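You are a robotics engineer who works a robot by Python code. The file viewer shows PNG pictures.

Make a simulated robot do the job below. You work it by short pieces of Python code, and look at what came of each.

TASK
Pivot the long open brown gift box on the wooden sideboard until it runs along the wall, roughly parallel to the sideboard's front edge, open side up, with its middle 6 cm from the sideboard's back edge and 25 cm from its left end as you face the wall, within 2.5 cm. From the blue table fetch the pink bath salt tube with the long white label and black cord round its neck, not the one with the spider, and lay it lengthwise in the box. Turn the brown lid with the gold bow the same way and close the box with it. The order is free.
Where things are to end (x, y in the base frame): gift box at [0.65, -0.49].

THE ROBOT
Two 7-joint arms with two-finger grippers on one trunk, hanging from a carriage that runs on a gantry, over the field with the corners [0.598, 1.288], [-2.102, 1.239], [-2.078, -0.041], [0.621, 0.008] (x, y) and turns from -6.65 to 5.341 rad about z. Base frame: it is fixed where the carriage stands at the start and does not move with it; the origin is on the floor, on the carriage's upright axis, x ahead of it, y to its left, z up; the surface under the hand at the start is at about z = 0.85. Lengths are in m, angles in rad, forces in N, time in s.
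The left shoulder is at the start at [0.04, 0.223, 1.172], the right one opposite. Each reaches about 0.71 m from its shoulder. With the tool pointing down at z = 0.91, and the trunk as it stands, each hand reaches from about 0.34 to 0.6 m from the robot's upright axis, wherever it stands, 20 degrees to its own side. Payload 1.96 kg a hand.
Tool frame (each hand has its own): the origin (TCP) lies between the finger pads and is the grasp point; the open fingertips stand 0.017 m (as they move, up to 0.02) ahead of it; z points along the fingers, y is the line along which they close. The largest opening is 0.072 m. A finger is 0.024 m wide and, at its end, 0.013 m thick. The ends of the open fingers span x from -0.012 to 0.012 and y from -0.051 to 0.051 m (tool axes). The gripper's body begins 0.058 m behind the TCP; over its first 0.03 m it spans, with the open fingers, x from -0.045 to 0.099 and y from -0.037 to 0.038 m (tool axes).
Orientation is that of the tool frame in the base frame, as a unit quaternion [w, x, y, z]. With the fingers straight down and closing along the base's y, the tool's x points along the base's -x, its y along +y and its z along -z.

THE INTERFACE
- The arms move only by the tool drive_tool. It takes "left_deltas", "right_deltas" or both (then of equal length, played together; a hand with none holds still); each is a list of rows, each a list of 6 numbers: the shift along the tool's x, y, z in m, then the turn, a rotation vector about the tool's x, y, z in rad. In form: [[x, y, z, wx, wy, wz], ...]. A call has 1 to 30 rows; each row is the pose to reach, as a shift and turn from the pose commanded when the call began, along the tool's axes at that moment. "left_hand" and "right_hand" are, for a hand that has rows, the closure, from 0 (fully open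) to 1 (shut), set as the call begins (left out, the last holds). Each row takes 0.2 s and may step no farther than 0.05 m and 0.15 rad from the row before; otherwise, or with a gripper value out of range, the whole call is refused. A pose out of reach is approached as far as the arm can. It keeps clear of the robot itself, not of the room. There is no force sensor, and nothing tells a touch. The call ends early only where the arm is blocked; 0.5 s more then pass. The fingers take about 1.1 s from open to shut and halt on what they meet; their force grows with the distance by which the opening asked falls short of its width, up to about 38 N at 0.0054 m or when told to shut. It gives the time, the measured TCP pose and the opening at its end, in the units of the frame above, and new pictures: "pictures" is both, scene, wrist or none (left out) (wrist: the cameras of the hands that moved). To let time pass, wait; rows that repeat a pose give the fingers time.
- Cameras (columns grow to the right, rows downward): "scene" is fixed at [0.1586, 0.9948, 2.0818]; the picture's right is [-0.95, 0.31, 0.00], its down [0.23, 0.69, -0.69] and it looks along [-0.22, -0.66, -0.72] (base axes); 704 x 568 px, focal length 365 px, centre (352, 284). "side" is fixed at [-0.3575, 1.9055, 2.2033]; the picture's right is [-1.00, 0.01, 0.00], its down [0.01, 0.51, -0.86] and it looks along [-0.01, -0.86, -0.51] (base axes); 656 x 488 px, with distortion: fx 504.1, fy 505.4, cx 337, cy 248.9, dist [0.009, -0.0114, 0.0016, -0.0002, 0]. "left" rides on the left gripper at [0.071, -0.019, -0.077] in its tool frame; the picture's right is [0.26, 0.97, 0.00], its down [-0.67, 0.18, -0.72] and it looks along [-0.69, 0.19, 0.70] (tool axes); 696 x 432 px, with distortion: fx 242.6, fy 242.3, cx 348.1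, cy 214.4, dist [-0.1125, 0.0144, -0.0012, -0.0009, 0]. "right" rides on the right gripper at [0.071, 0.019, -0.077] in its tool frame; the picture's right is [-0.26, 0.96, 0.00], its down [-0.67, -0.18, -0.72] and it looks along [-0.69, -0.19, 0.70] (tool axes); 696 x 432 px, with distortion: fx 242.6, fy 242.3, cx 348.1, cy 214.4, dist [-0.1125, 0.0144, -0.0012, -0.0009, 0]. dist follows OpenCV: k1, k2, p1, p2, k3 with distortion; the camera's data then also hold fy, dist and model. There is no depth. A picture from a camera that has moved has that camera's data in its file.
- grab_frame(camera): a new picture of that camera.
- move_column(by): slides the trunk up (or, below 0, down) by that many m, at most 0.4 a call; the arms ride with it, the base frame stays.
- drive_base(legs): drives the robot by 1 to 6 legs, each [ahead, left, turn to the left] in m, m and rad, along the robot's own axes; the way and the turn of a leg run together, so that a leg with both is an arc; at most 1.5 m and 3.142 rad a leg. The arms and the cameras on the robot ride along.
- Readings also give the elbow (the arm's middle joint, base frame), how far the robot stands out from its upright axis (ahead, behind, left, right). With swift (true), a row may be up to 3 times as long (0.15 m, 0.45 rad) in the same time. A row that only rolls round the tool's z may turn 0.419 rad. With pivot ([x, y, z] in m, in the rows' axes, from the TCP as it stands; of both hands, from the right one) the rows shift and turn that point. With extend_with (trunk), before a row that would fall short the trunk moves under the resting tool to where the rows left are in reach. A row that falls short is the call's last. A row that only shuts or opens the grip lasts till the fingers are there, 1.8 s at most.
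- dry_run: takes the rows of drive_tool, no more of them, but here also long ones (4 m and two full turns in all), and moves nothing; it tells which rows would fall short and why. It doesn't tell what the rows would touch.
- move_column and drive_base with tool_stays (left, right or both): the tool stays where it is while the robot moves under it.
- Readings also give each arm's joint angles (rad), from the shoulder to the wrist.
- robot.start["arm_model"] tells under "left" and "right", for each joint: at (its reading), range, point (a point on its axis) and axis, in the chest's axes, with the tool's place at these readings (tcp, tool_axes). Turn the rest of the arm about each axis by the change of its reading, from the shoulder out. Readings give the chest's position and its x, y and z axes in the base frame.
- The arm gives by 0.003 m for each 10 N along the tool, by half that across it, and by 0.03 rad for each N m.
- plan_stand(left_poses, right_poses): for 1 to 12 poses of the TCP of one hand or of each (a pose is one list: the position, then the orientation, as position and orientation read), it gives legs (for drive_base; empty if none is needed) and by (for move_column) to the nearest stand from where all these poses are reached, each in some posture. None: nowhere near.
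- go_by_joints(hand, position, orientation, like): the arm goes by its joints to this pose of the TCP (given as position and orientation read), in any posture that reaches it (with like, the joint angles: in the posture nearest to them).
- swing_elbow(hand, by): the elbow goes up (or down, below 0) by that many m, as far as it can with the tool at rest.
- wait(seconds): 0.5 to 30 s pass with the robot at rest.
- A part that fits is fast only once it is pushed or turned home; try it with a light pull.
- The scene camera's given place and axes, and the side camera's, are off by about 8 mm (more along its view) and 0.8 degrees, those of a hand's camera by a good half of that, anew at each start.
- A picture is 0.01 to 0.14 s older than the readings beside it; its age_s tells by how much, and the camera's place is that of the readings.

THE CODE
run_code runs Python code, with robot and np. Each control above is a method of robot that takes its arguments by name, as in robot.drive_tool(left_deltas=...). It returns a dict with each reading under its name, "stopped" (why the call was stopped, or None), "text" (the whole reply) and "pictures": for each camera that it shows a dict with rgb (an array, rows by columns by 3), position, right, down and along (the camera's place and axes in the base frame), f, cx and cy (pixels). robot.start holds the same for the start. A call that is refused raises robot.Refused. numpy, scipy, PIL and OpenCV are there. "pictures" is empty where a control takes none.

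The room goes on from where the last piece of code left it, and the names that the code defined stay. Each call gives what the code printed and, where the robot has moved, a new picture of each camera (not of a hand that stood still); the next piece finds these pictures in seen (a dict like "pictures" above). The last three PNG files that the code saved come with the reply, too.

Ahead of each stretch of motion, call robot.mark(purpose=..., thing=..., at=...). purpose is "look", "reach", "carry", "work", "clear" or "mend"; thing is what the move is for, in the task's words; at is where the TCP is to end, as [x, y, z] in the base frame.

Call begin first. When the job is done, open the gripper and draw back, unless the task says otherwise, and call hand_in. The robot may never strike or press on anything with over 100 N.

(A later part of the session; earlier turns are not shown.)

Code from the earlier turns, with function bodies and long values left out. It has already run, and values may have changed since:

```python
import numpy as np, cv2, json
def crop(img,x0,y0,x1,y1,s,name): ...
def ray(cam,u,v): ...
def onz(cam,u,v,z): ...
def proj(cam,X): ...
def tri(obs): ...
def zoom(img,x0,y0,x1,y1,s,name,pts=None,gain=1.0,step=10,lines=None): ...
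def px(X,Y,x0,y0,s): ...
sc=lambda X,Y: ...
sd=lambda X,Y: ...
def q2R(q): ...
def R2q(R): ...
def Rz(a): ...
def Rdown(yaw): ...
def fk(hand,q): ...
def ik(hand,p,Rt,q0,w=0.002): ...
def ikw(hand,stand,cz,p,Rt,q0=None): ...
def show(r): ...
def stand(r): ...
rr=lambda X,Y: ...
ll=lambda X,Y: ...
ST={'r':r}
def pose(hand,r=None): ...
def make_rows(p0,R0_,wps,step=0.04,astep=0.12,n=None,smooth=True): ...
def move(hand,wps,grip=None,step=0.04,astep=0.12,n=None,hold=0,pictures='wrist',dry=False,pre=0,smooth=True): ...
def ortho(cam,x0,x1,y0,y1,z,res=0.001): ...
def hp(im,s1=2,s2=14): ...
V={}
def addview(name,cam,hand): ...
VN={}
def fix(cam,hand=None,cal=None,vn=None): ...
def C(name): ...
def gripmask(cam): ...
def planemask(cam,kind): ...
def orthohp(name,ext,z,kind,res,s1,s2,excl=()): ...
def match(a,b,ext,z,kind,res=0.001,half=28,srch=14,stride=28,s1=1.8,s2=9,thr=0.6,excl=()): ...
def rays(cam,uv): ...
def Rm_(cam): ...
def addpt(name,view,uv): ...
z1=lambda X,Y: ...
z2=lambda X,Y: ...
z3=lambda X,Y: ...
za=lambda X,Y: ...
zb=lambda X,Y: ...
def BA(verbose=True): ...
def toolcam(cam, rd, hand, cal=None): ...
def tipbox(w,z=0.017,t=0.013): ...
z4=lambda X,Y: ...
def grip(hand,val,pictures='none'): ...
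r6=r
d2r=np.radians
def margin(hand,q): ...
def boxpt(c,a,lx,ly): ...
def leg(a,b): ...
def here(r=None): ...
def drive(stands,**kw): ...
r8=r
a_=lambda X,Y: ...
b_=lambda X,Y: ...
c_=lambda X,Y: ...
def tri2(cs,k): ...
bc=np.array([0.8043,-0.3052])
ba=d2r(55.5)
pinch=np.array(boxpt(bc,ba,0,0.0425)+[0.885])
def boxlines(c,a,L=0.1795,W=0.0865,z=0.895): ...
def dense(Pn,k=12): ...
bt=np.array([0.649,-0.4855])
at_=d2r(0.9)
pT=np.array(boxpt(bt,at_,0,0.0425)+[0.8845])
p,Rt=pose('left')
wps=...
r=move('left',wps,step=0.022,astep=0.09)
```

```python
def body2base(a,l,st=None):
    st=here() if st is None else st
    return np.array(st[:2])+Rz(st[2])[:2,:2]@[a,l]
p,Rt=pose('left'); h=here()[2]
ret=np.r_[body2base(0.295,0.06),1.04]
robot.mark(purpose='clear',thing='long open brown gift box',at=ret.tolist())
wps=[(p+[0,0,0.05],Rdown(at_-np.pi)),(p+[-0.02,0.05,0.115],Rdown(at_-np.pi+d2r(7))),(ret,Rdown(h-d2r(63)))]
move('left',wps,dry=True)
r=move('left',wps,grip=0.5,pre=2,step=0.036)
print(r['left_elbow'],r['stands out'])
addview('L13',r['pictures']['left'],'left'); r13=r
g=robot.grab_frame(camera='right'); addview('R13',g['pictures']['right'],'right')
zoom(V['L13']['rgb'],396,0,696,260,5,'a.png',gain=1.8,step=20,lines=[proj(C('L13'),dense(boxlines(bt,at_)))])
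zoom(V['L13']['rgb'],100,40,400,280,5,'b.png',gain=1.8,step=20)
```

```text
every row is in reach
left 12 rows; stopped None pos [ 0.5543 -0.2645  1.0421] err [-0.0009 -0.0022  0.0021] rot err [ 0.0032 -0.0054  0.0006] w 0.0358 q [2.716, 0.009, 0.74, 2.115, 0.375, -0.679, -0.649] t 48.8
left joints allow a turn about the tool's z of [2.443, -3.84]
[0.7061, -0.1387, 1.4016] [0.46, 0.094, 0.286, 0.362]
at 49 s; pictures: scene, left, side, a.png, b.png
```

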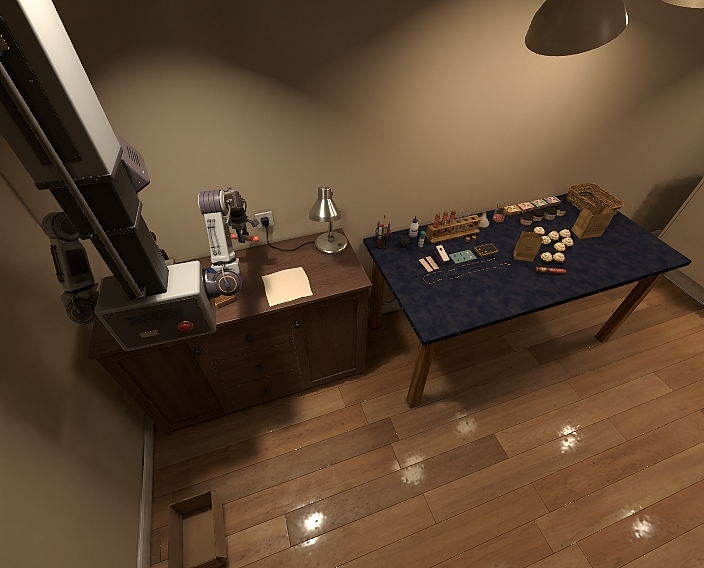

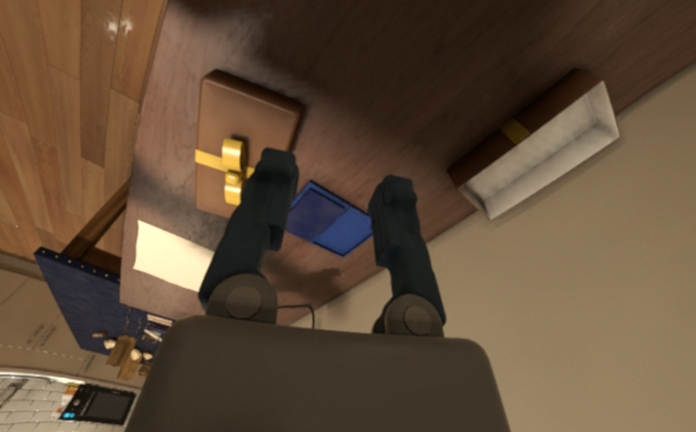

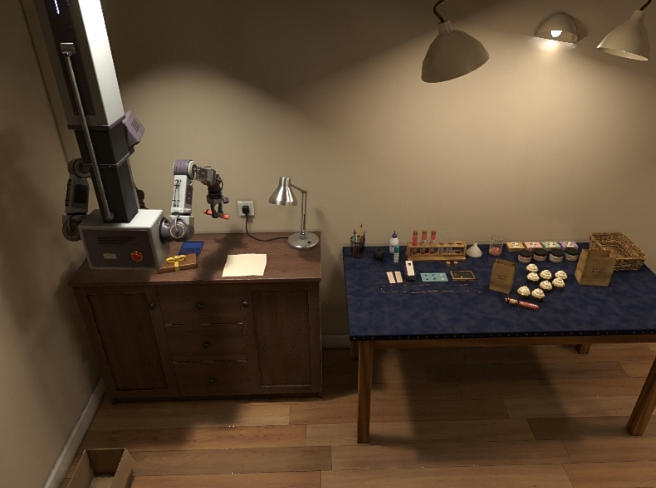

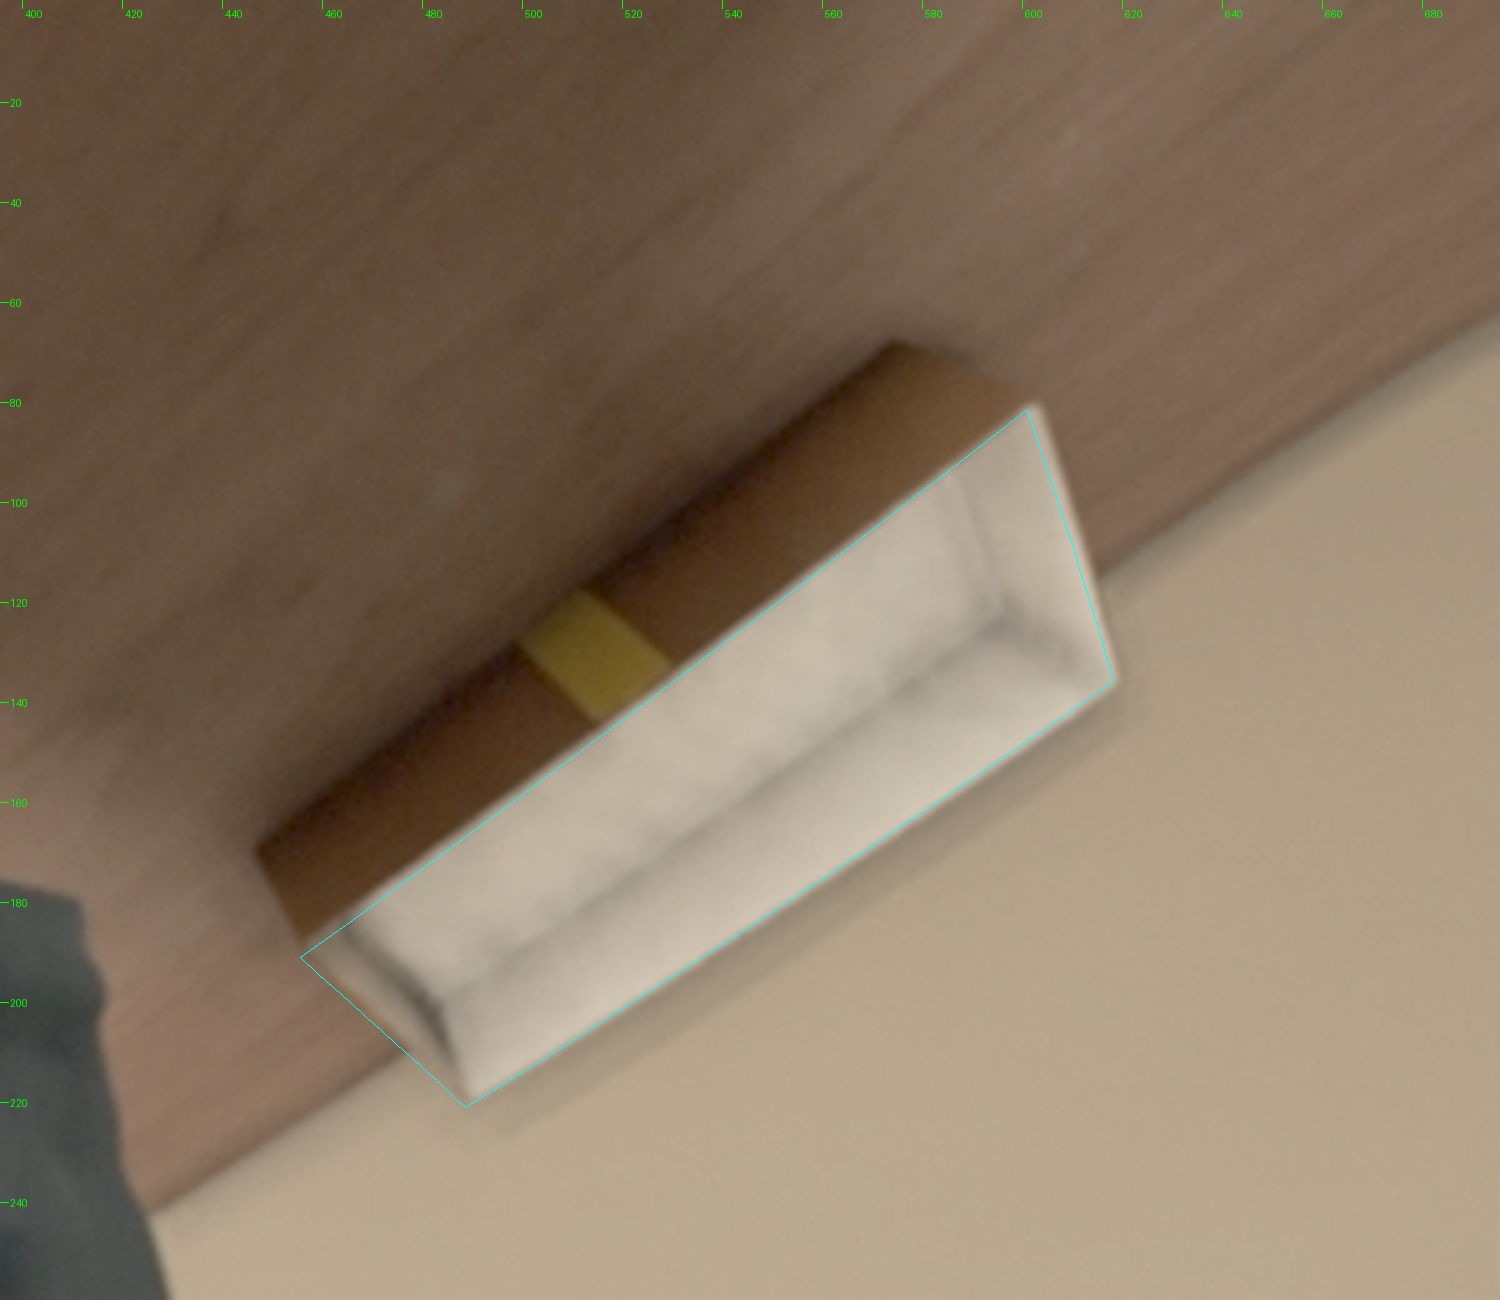

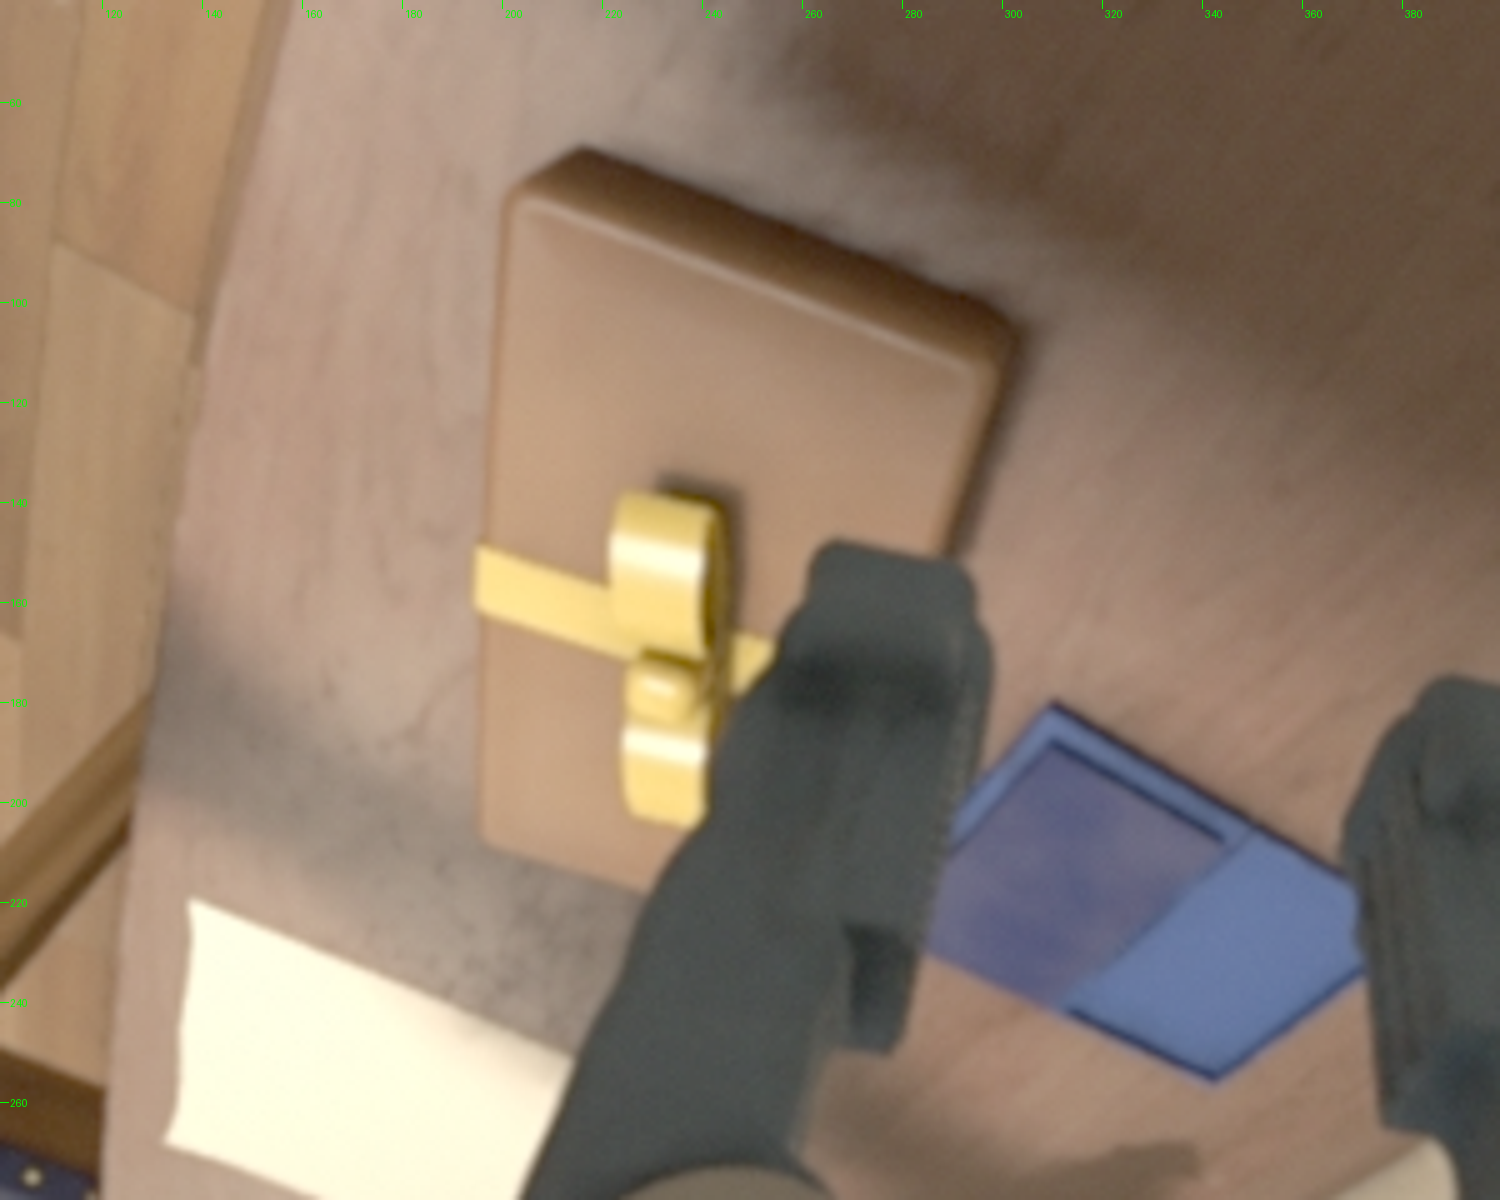

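```python
cl=fix(V['L6'],vn=VN['L1']); zz=lambda X,Y:px(X,Y,130,40,8)
p6,R6=pose('right',r6)
for nm,uv in[('round tip',zz(214,222)),('cork end',zz(858,634)),('cork end a',zz(838,672)),('cork end b',zz(880,598))]:
    X=onz(cl,*uv,0.7755); print(nm,R6.T@(X-p6))
tc=toolcam(V['R8'],r8,'right')
for nm,uv,z in[('sphere',(305,38),0.010),('cork top end',(381,296),-0.002)]: print(nm,onz(tc,*uv,z))
B=(0.57,0.045,d2r(-65))
for z in(0.97,0.878):
    q,e,pts=ikw('right',B,1.171,[0.646,-0.484,z],Rdown(d2r(0.6)),ST['r']['right_joint angles']); print(q.round(2),e,margin('right',q),pts[3])
robot.mark(purpose='carry',thing='pink bath salt tube with the long white label',at=[0.647,-0.484,0.879])
r=drive([B]); show(r)
```

```text
round tip [ 0.0762 -0.0001  0.0095]
cork end [-0.0794 -0.0027  0.0097]
cork end a [-0.0794 -0.0147  0.0097]
cork end b [-0.08    0.0089  0.0096]
sphere [0.0604 0.0016 0.01  ]
cork top end [-0.089  -0.0017 -0.002 ]
[ 2.11 -0.13  0.04  1.16 -0.06 -0.95 -0.96] 3.343241494086335e-05 0.26728219172597545 [ 0.5173 -0.2836  1.2801]
[ 1.86 -0.15  0.01  1.04 -0.04 -0.82 -0.97] 4.439796891639696e-05 0.25526551929387653 [ 0.5276 -0.3002  1.2177]
legs [[0.003, 0.065, 0.475]] stopped None stand [ 0.5676  0.0466 -1.1436] [0.5688, 0.0465, -1.146] {} t 50.6
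{'stopped': None, 'time': 50.6, 'left_position': [0.7461, -0.2004, 1.0419], 'left_orientation': [-0.004, 0.901, 0.434, 0.002], 'left_width': 0.0358, 'left_joint angles': [2.716, 0.009, 0.74, 2.115, 0.375, -0.681, -0.649], 'left_elbow': [0.8235, -0.0195, 1.3999], 'right_position': [0.4871, -0.4482, 1.0703], 'right_orientation': [0.001, 0.002, 1.0, 0.001], 'right_width': 0.0253, 'right_joint angles': [2.648, 0.016, -0.206, 1.738, -0.14, -0.913, -1.218], 'right_elbow': [0.4337, -0.2197, 1.3891], 'trunk travel left (down, up)': [-0.575, 0.265], 'robot x, y, heading': [0.5688, 0.0465, -1.146], 'stands out': [0.46, 0.094, 0.286, 0.362], 'chest position': [0.5676, 0.0466, 1.1723]}
at 51 s; pictures: scene, right, left, side
```

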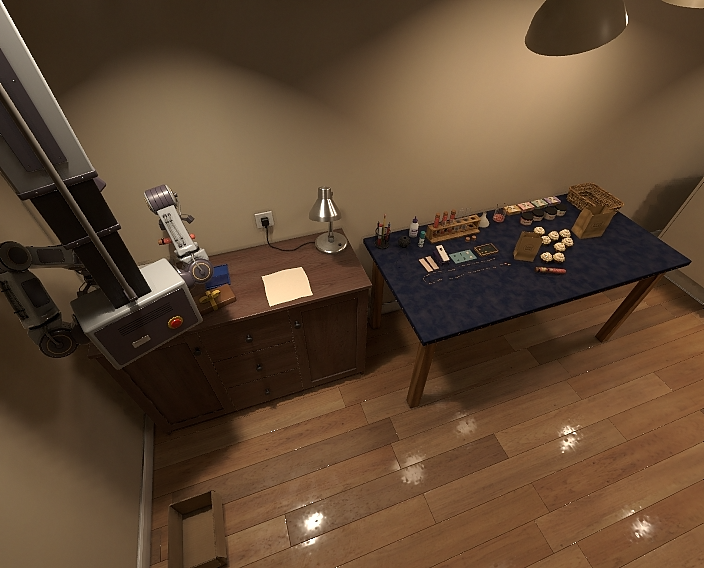

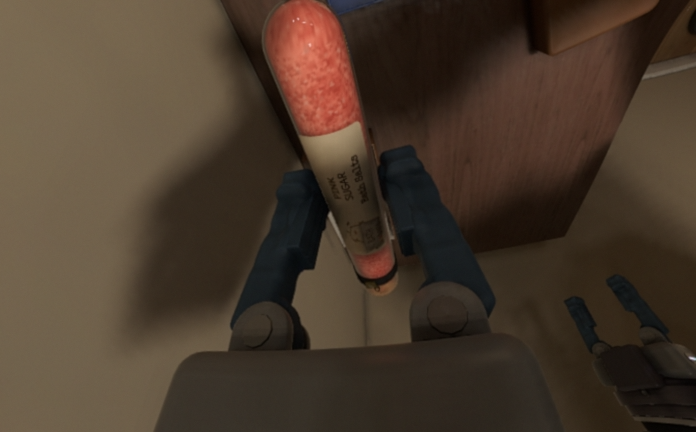

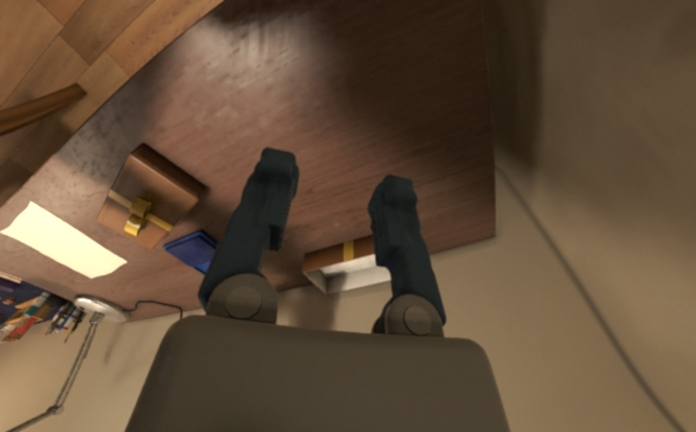

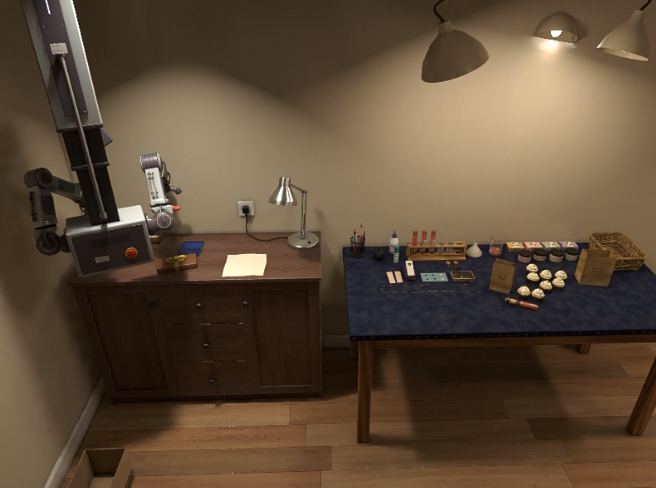

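```python
addview('L14',seen['left'],'left'); addview('R14',seen['right'],'right'); r14=r
print('floor corner C',tri([(C('L9'),*px(1185,95,200,0,4)),(C('L10'),*px(1180,128,200,0,3)),(C('L8'),*px(635,655,460,0,5))]))
print('floor corner A',tri([(C('L9'),*px(515,778,200,0,4)),(C('L10'),*px(375,778,200,0,3))]))
print('floor corner C, placed',tri([(C('L12'),*px(1183,140,200,0,3)),(C('L13'),*px(1000,615,396,0,5))]))
print('rim A placed',tri([(C('L12'),*px(320,915,200,0,3)),(C('L13'),*px(305,950,396,0,5)),(C('L14'),305,272)]))
tubeT=np.array([0.646,-0.4845,0.879]); yaw=d2r(0.6)
hov=tubeT.copy(); hov[2]=0.94
wps=[(np.array([0.60,-0.476,0.995]),Rdown(yaw)),(hov,Rdown(yaw))]
r=move('right',wps,step=0.032)
print(r['right_elbow'],r['stands out'])
addview('R15',r['pictures']['right'],'right'); r15=r
g=robot.grab_frame(camera='left'); addview('L15',g['pictures']['left'],'left')
bt=np.array([0.650,-0.4845]); at_=d2r(0.6)
zoom(V['R15']['rgb'],150,0,550,330,3,'a.png',gain=1.8,step=20,lines=[proj(C('R15'),dense(boxlines(bt,at_)))])
zoom(V['L15']['rgb'],260,220,460,340,7,'b.png',gain=1.6,step=20,lines=[proj(C('L15'),dense(boxlines(bt,at_)))])
```

```text
floor corner C (array([ 0.8898, -0.2572,  0.8563]), [0.0018, 0.0023, 0.0024])
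floor corner A (array([ 0.7266, -0.3572,  0.8581]), [0.0007, 0.0007])
floor corner C, placed (array([ 0.7394, -0.5305,  0.8557]), [0.0, 0.0])
rim A placed (array([ 0.5633, -0.4425,  0.895 ]), [0.0013, 0.0024, 0.003])
right 9 rows; stopped None pos [ 0.6468 -0.4837  0.9393] err [ 0.0008  0.0008 -0.0007] rot err [-0.004  -0.     -0.0025] w 0.0253 q [2.023, -0.15, 0.033, 1.108, -0.056, -0.906, -0.958] t 52.9
right joints allow a turn about the tool's z of [5.236, -3.142]
[0.5198, -0.2883, 1.2603] [0.558, 0.094, 0.286, 0.281]
at 53 s; pictures: scene, right, side, a.png, b.png
```

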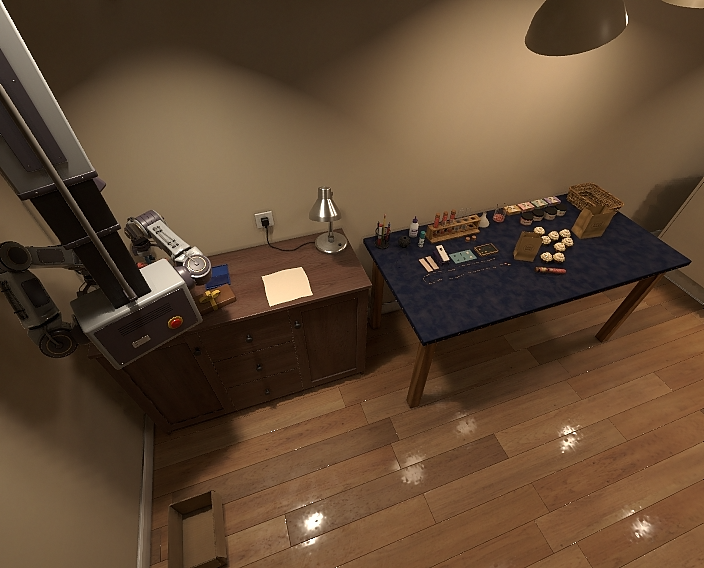

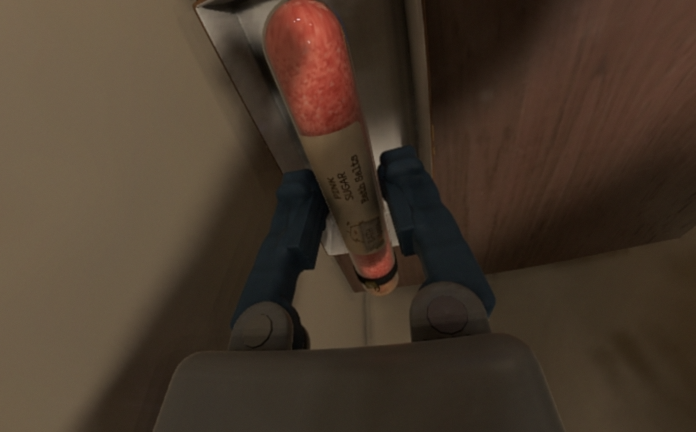

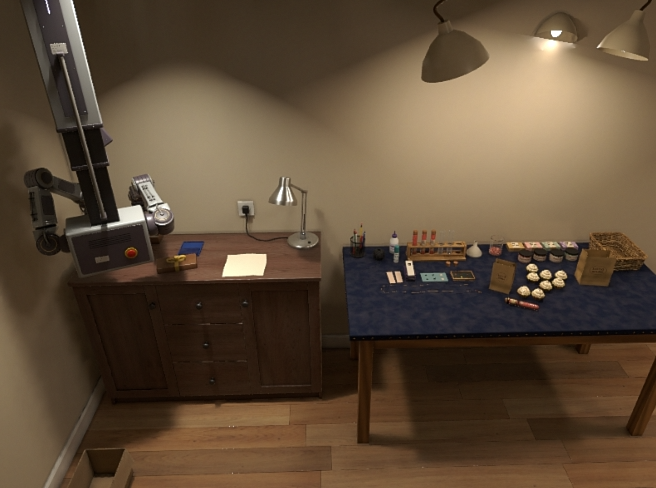

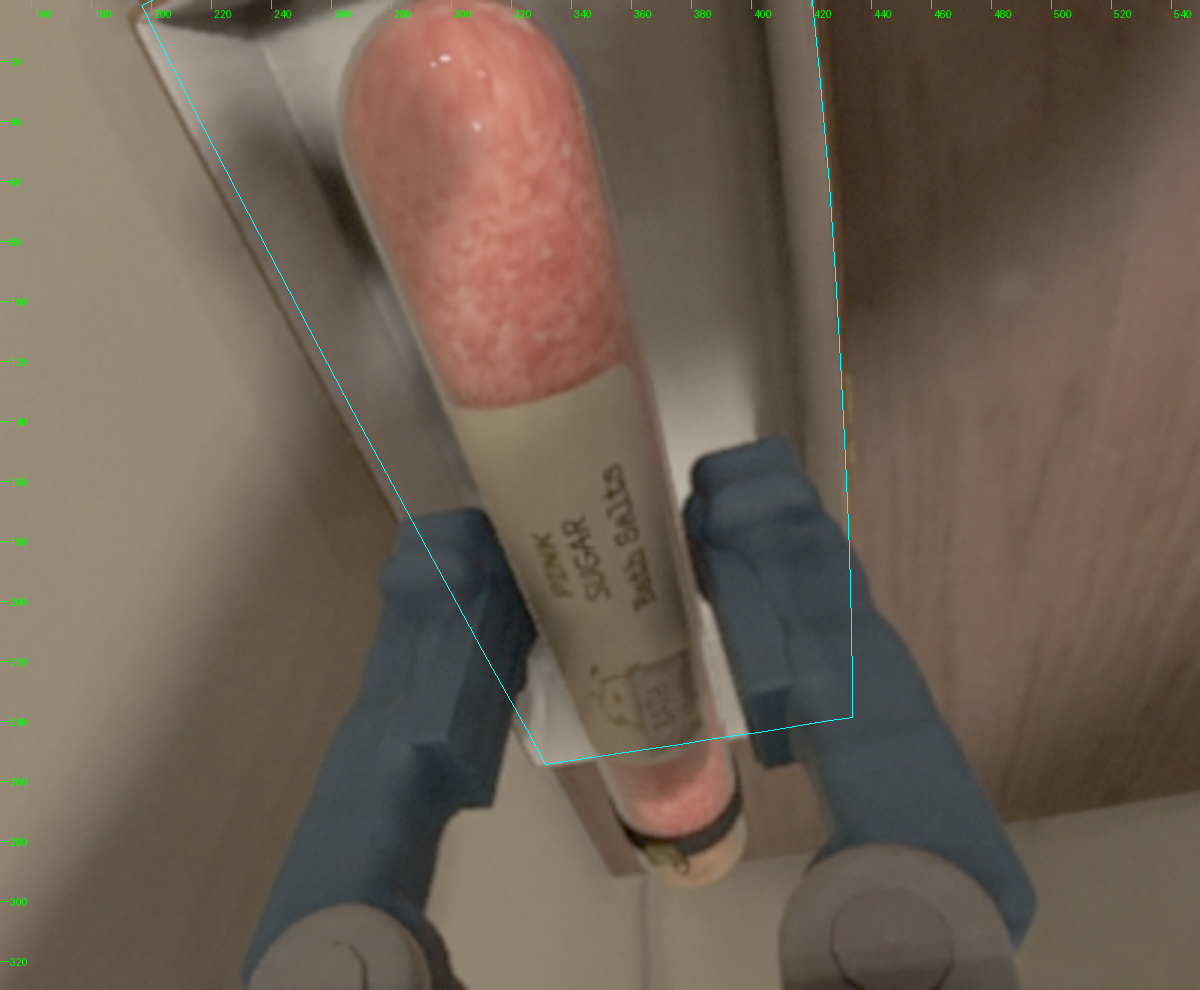

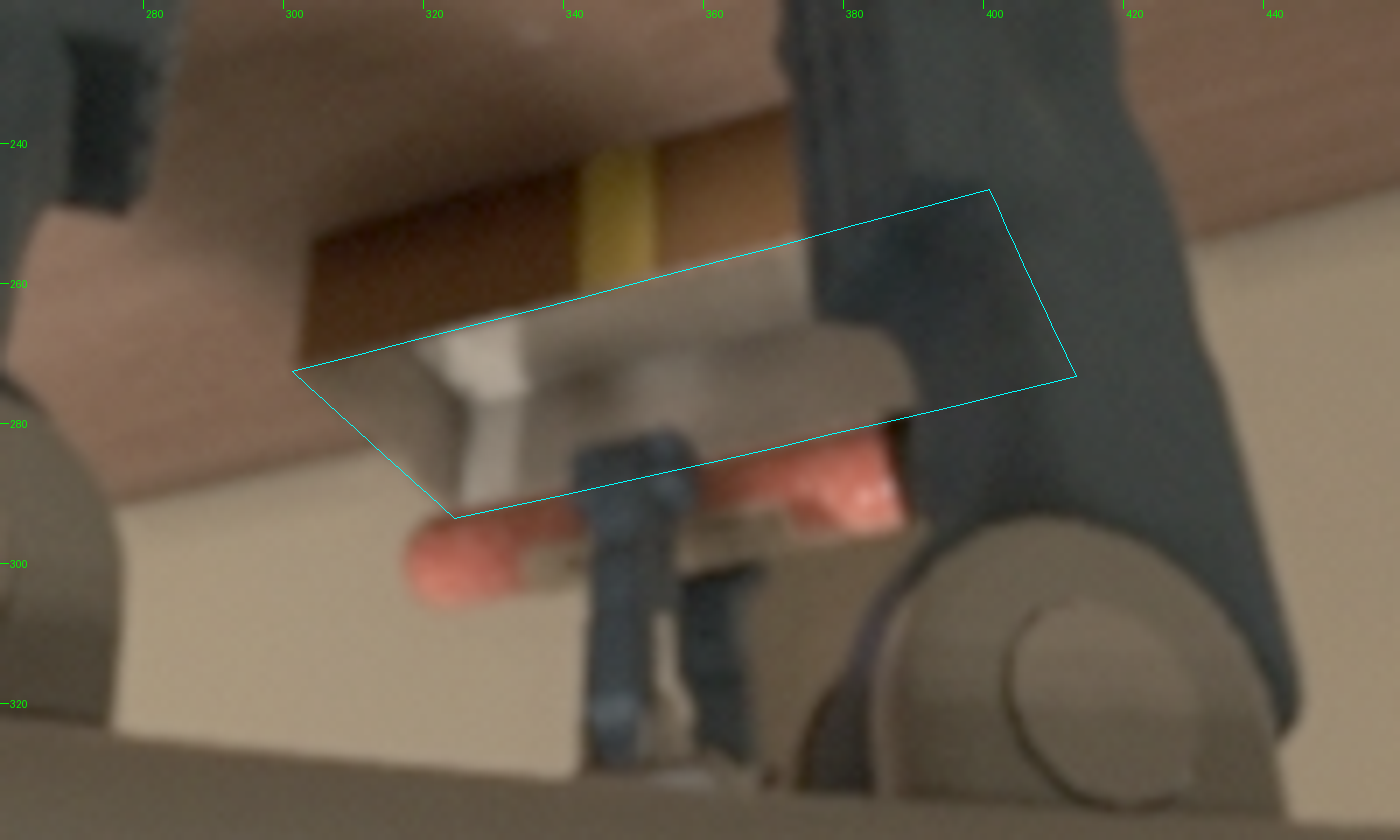

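```python
tubeT=np.array([0.6468,-0.4845,0.8783])
r=move('right',[(tubeT,Rdown(yaw))],step=0.016)
addview('R16',r['pictures']['right'],'right'); r16=r
g=robot.grab_frame(camera='left'); addview('L16',g['pictures']['left'],'left')
zoom(V['R16']['rgb'],100,0,550,350,3,'a.png',gain=1.8,step=20,lines=[proj(C('R16'),dense(boxlines(bt,at_)))])
zoom(V['L16']['rgb'],260,220,460,340,7,'b.png',gain=1.6,step=20,lines=[proj(C('L16'),dense(boxlines(bt,at_)))])
```

```text
right 6 rows; stopped None pos [ 0.647  -0.485   0.8791] err [ 0.0002 -0.0005  0.0008] rot err [-0.002  -0.     -0.0025] w 0.0253 q [1.843, -0.159, 0.009, 1.002, -0.049, -0.836, -0.962] t 54.6
right joints allow a turn about the tool's z of [5.061, -3.142]
at 55 s; pictures: scene, right, side, a.png, b.png
```

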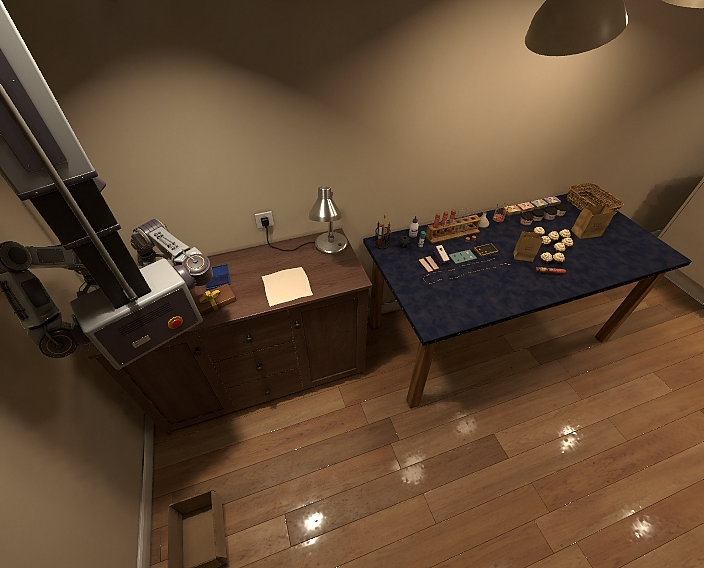

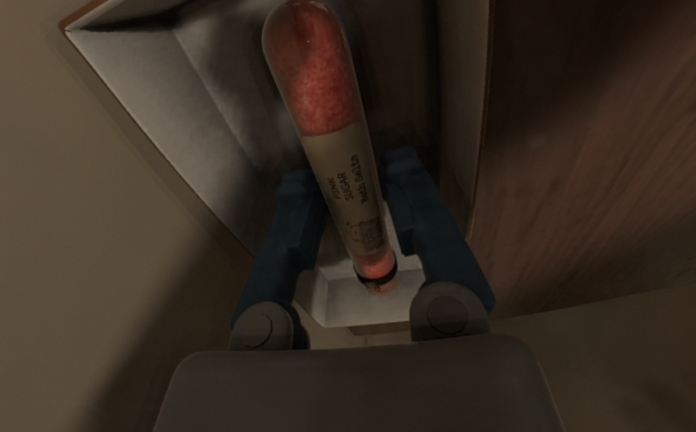

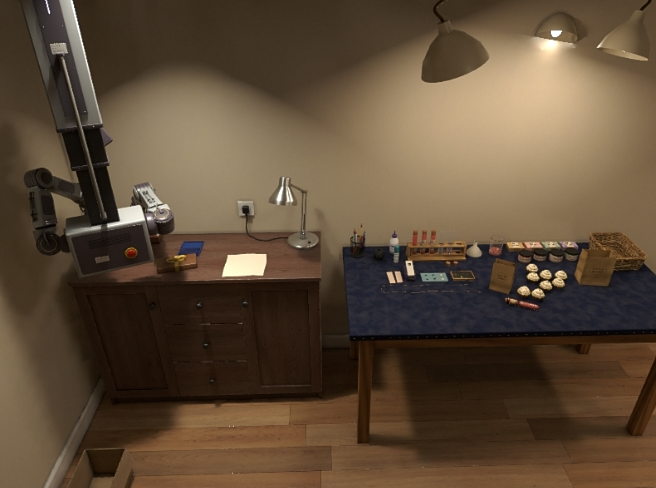

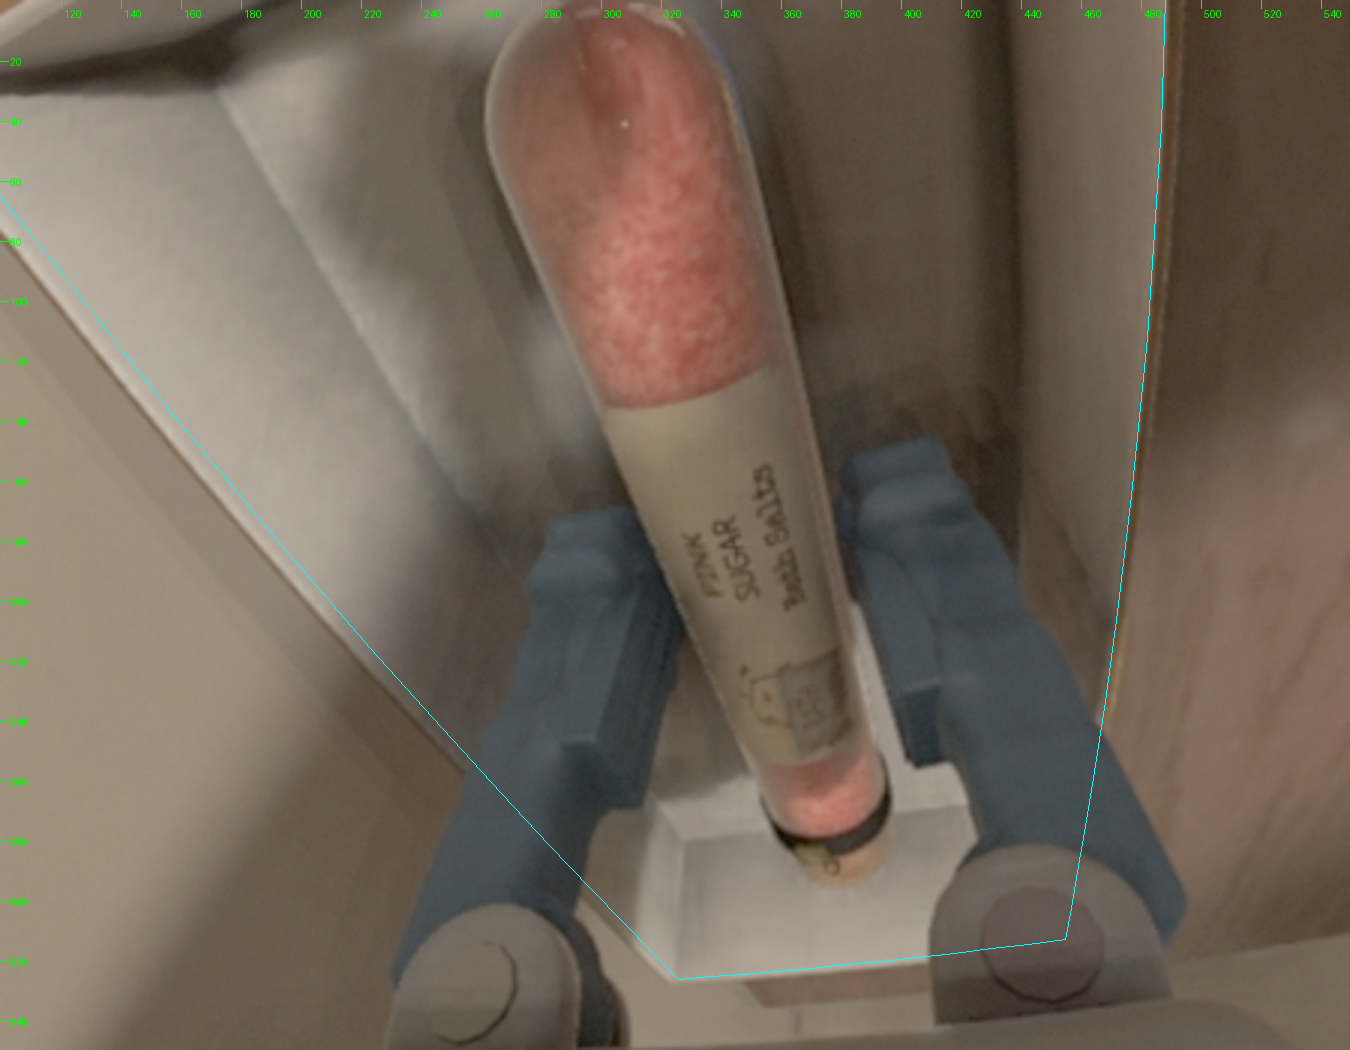

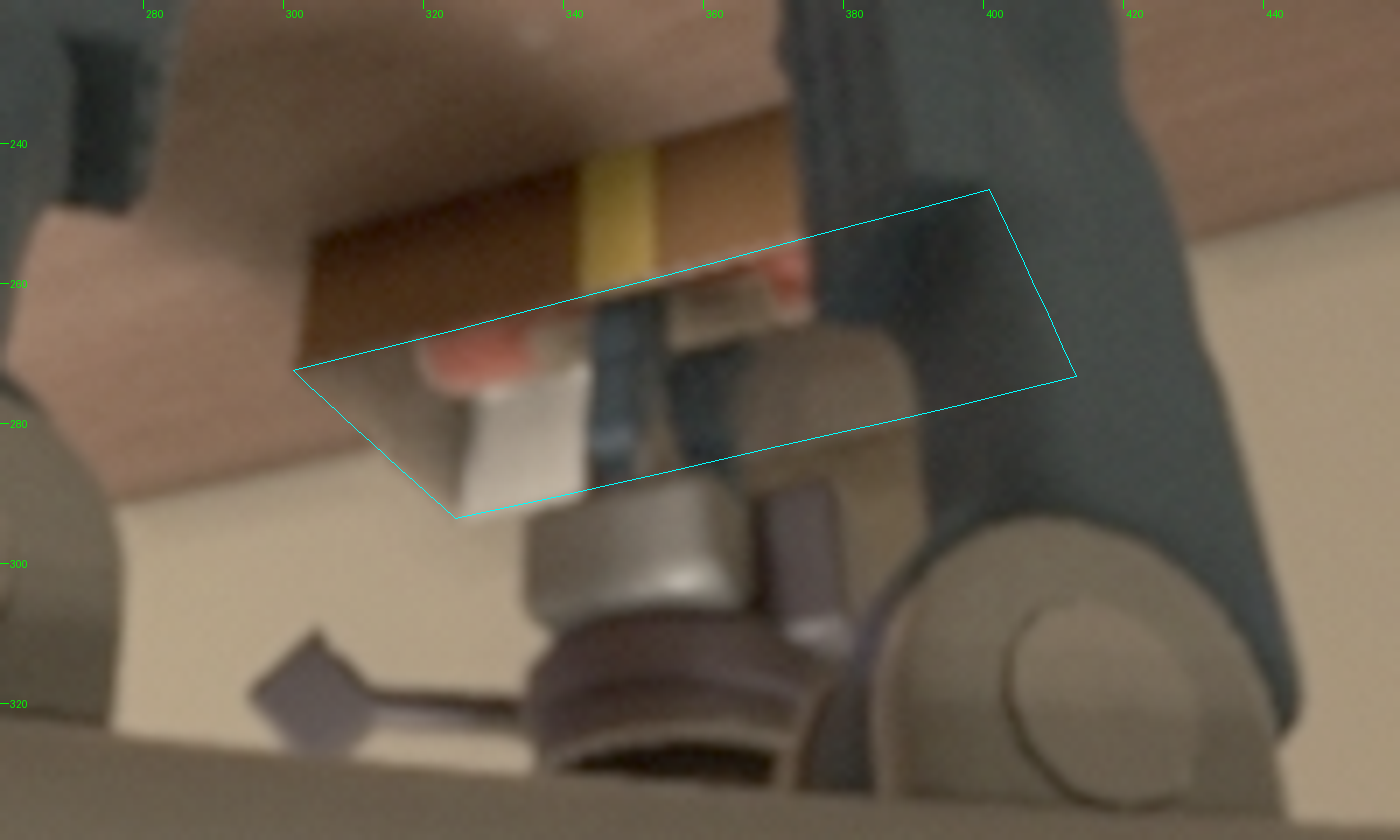

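```python
p,Rt=pose('right'); h=here()[2]
ret=np.r_[body2base(0.37,-0.20),1.06]
robot.mark(purpose='clear',thing='pink bath salt tube with the long white label',at=ret.tolist())
wps=[(p+[0,0,0.055],Rdown(yaw)),(p+[-0.035,0.04,0.125],Rdown(yaw)),(ret,Rdown(yaw))]
move('right',wps,dry=True)
r=move('right',wps,grip=1-0.034/0.072,pre=2,step=0.034)
print(r['right_elbow'],r['stands out'])
addview('R17',r['pictures']['right'],'right'); r17=r
g=robot.grab_frame(camera='left'); addview('L17',g['pictures']['left'],'left')
zoom(V['R17']['rgb'],160,60,420,300,5,'a.png',gain=1.8,step=20,lines=[proj(C('R17'),dense(boxlines(bt,at_)))])
zoom(V['L17']['rgb'],260,220,460,340,7,'b.png',gain=1.6,step=20,lines=[proj(C('L17'),dense(boxlines(bt,at_)))])
```

```text
every row is in reach
right 12 rows; stopped None pos [ 0.5391 -0.3747  1.0601] err [-0.0001 -0.0018  0.0001] rot err [ 0.004  -0.008  -0.0005] w 0.0338 q [2.784, -0.079, -0.005, 1.993, -0.117, -0.789, -1.047] t 57.8
right joints allow a turn about the tool's z of [4.363, -1.745]
[0.4504, -0.1818, 1.4066] [0.414, 0.094, 0.286, 0.286]
at 58 s; pictures: scene, right, side, a.png, b.png
```

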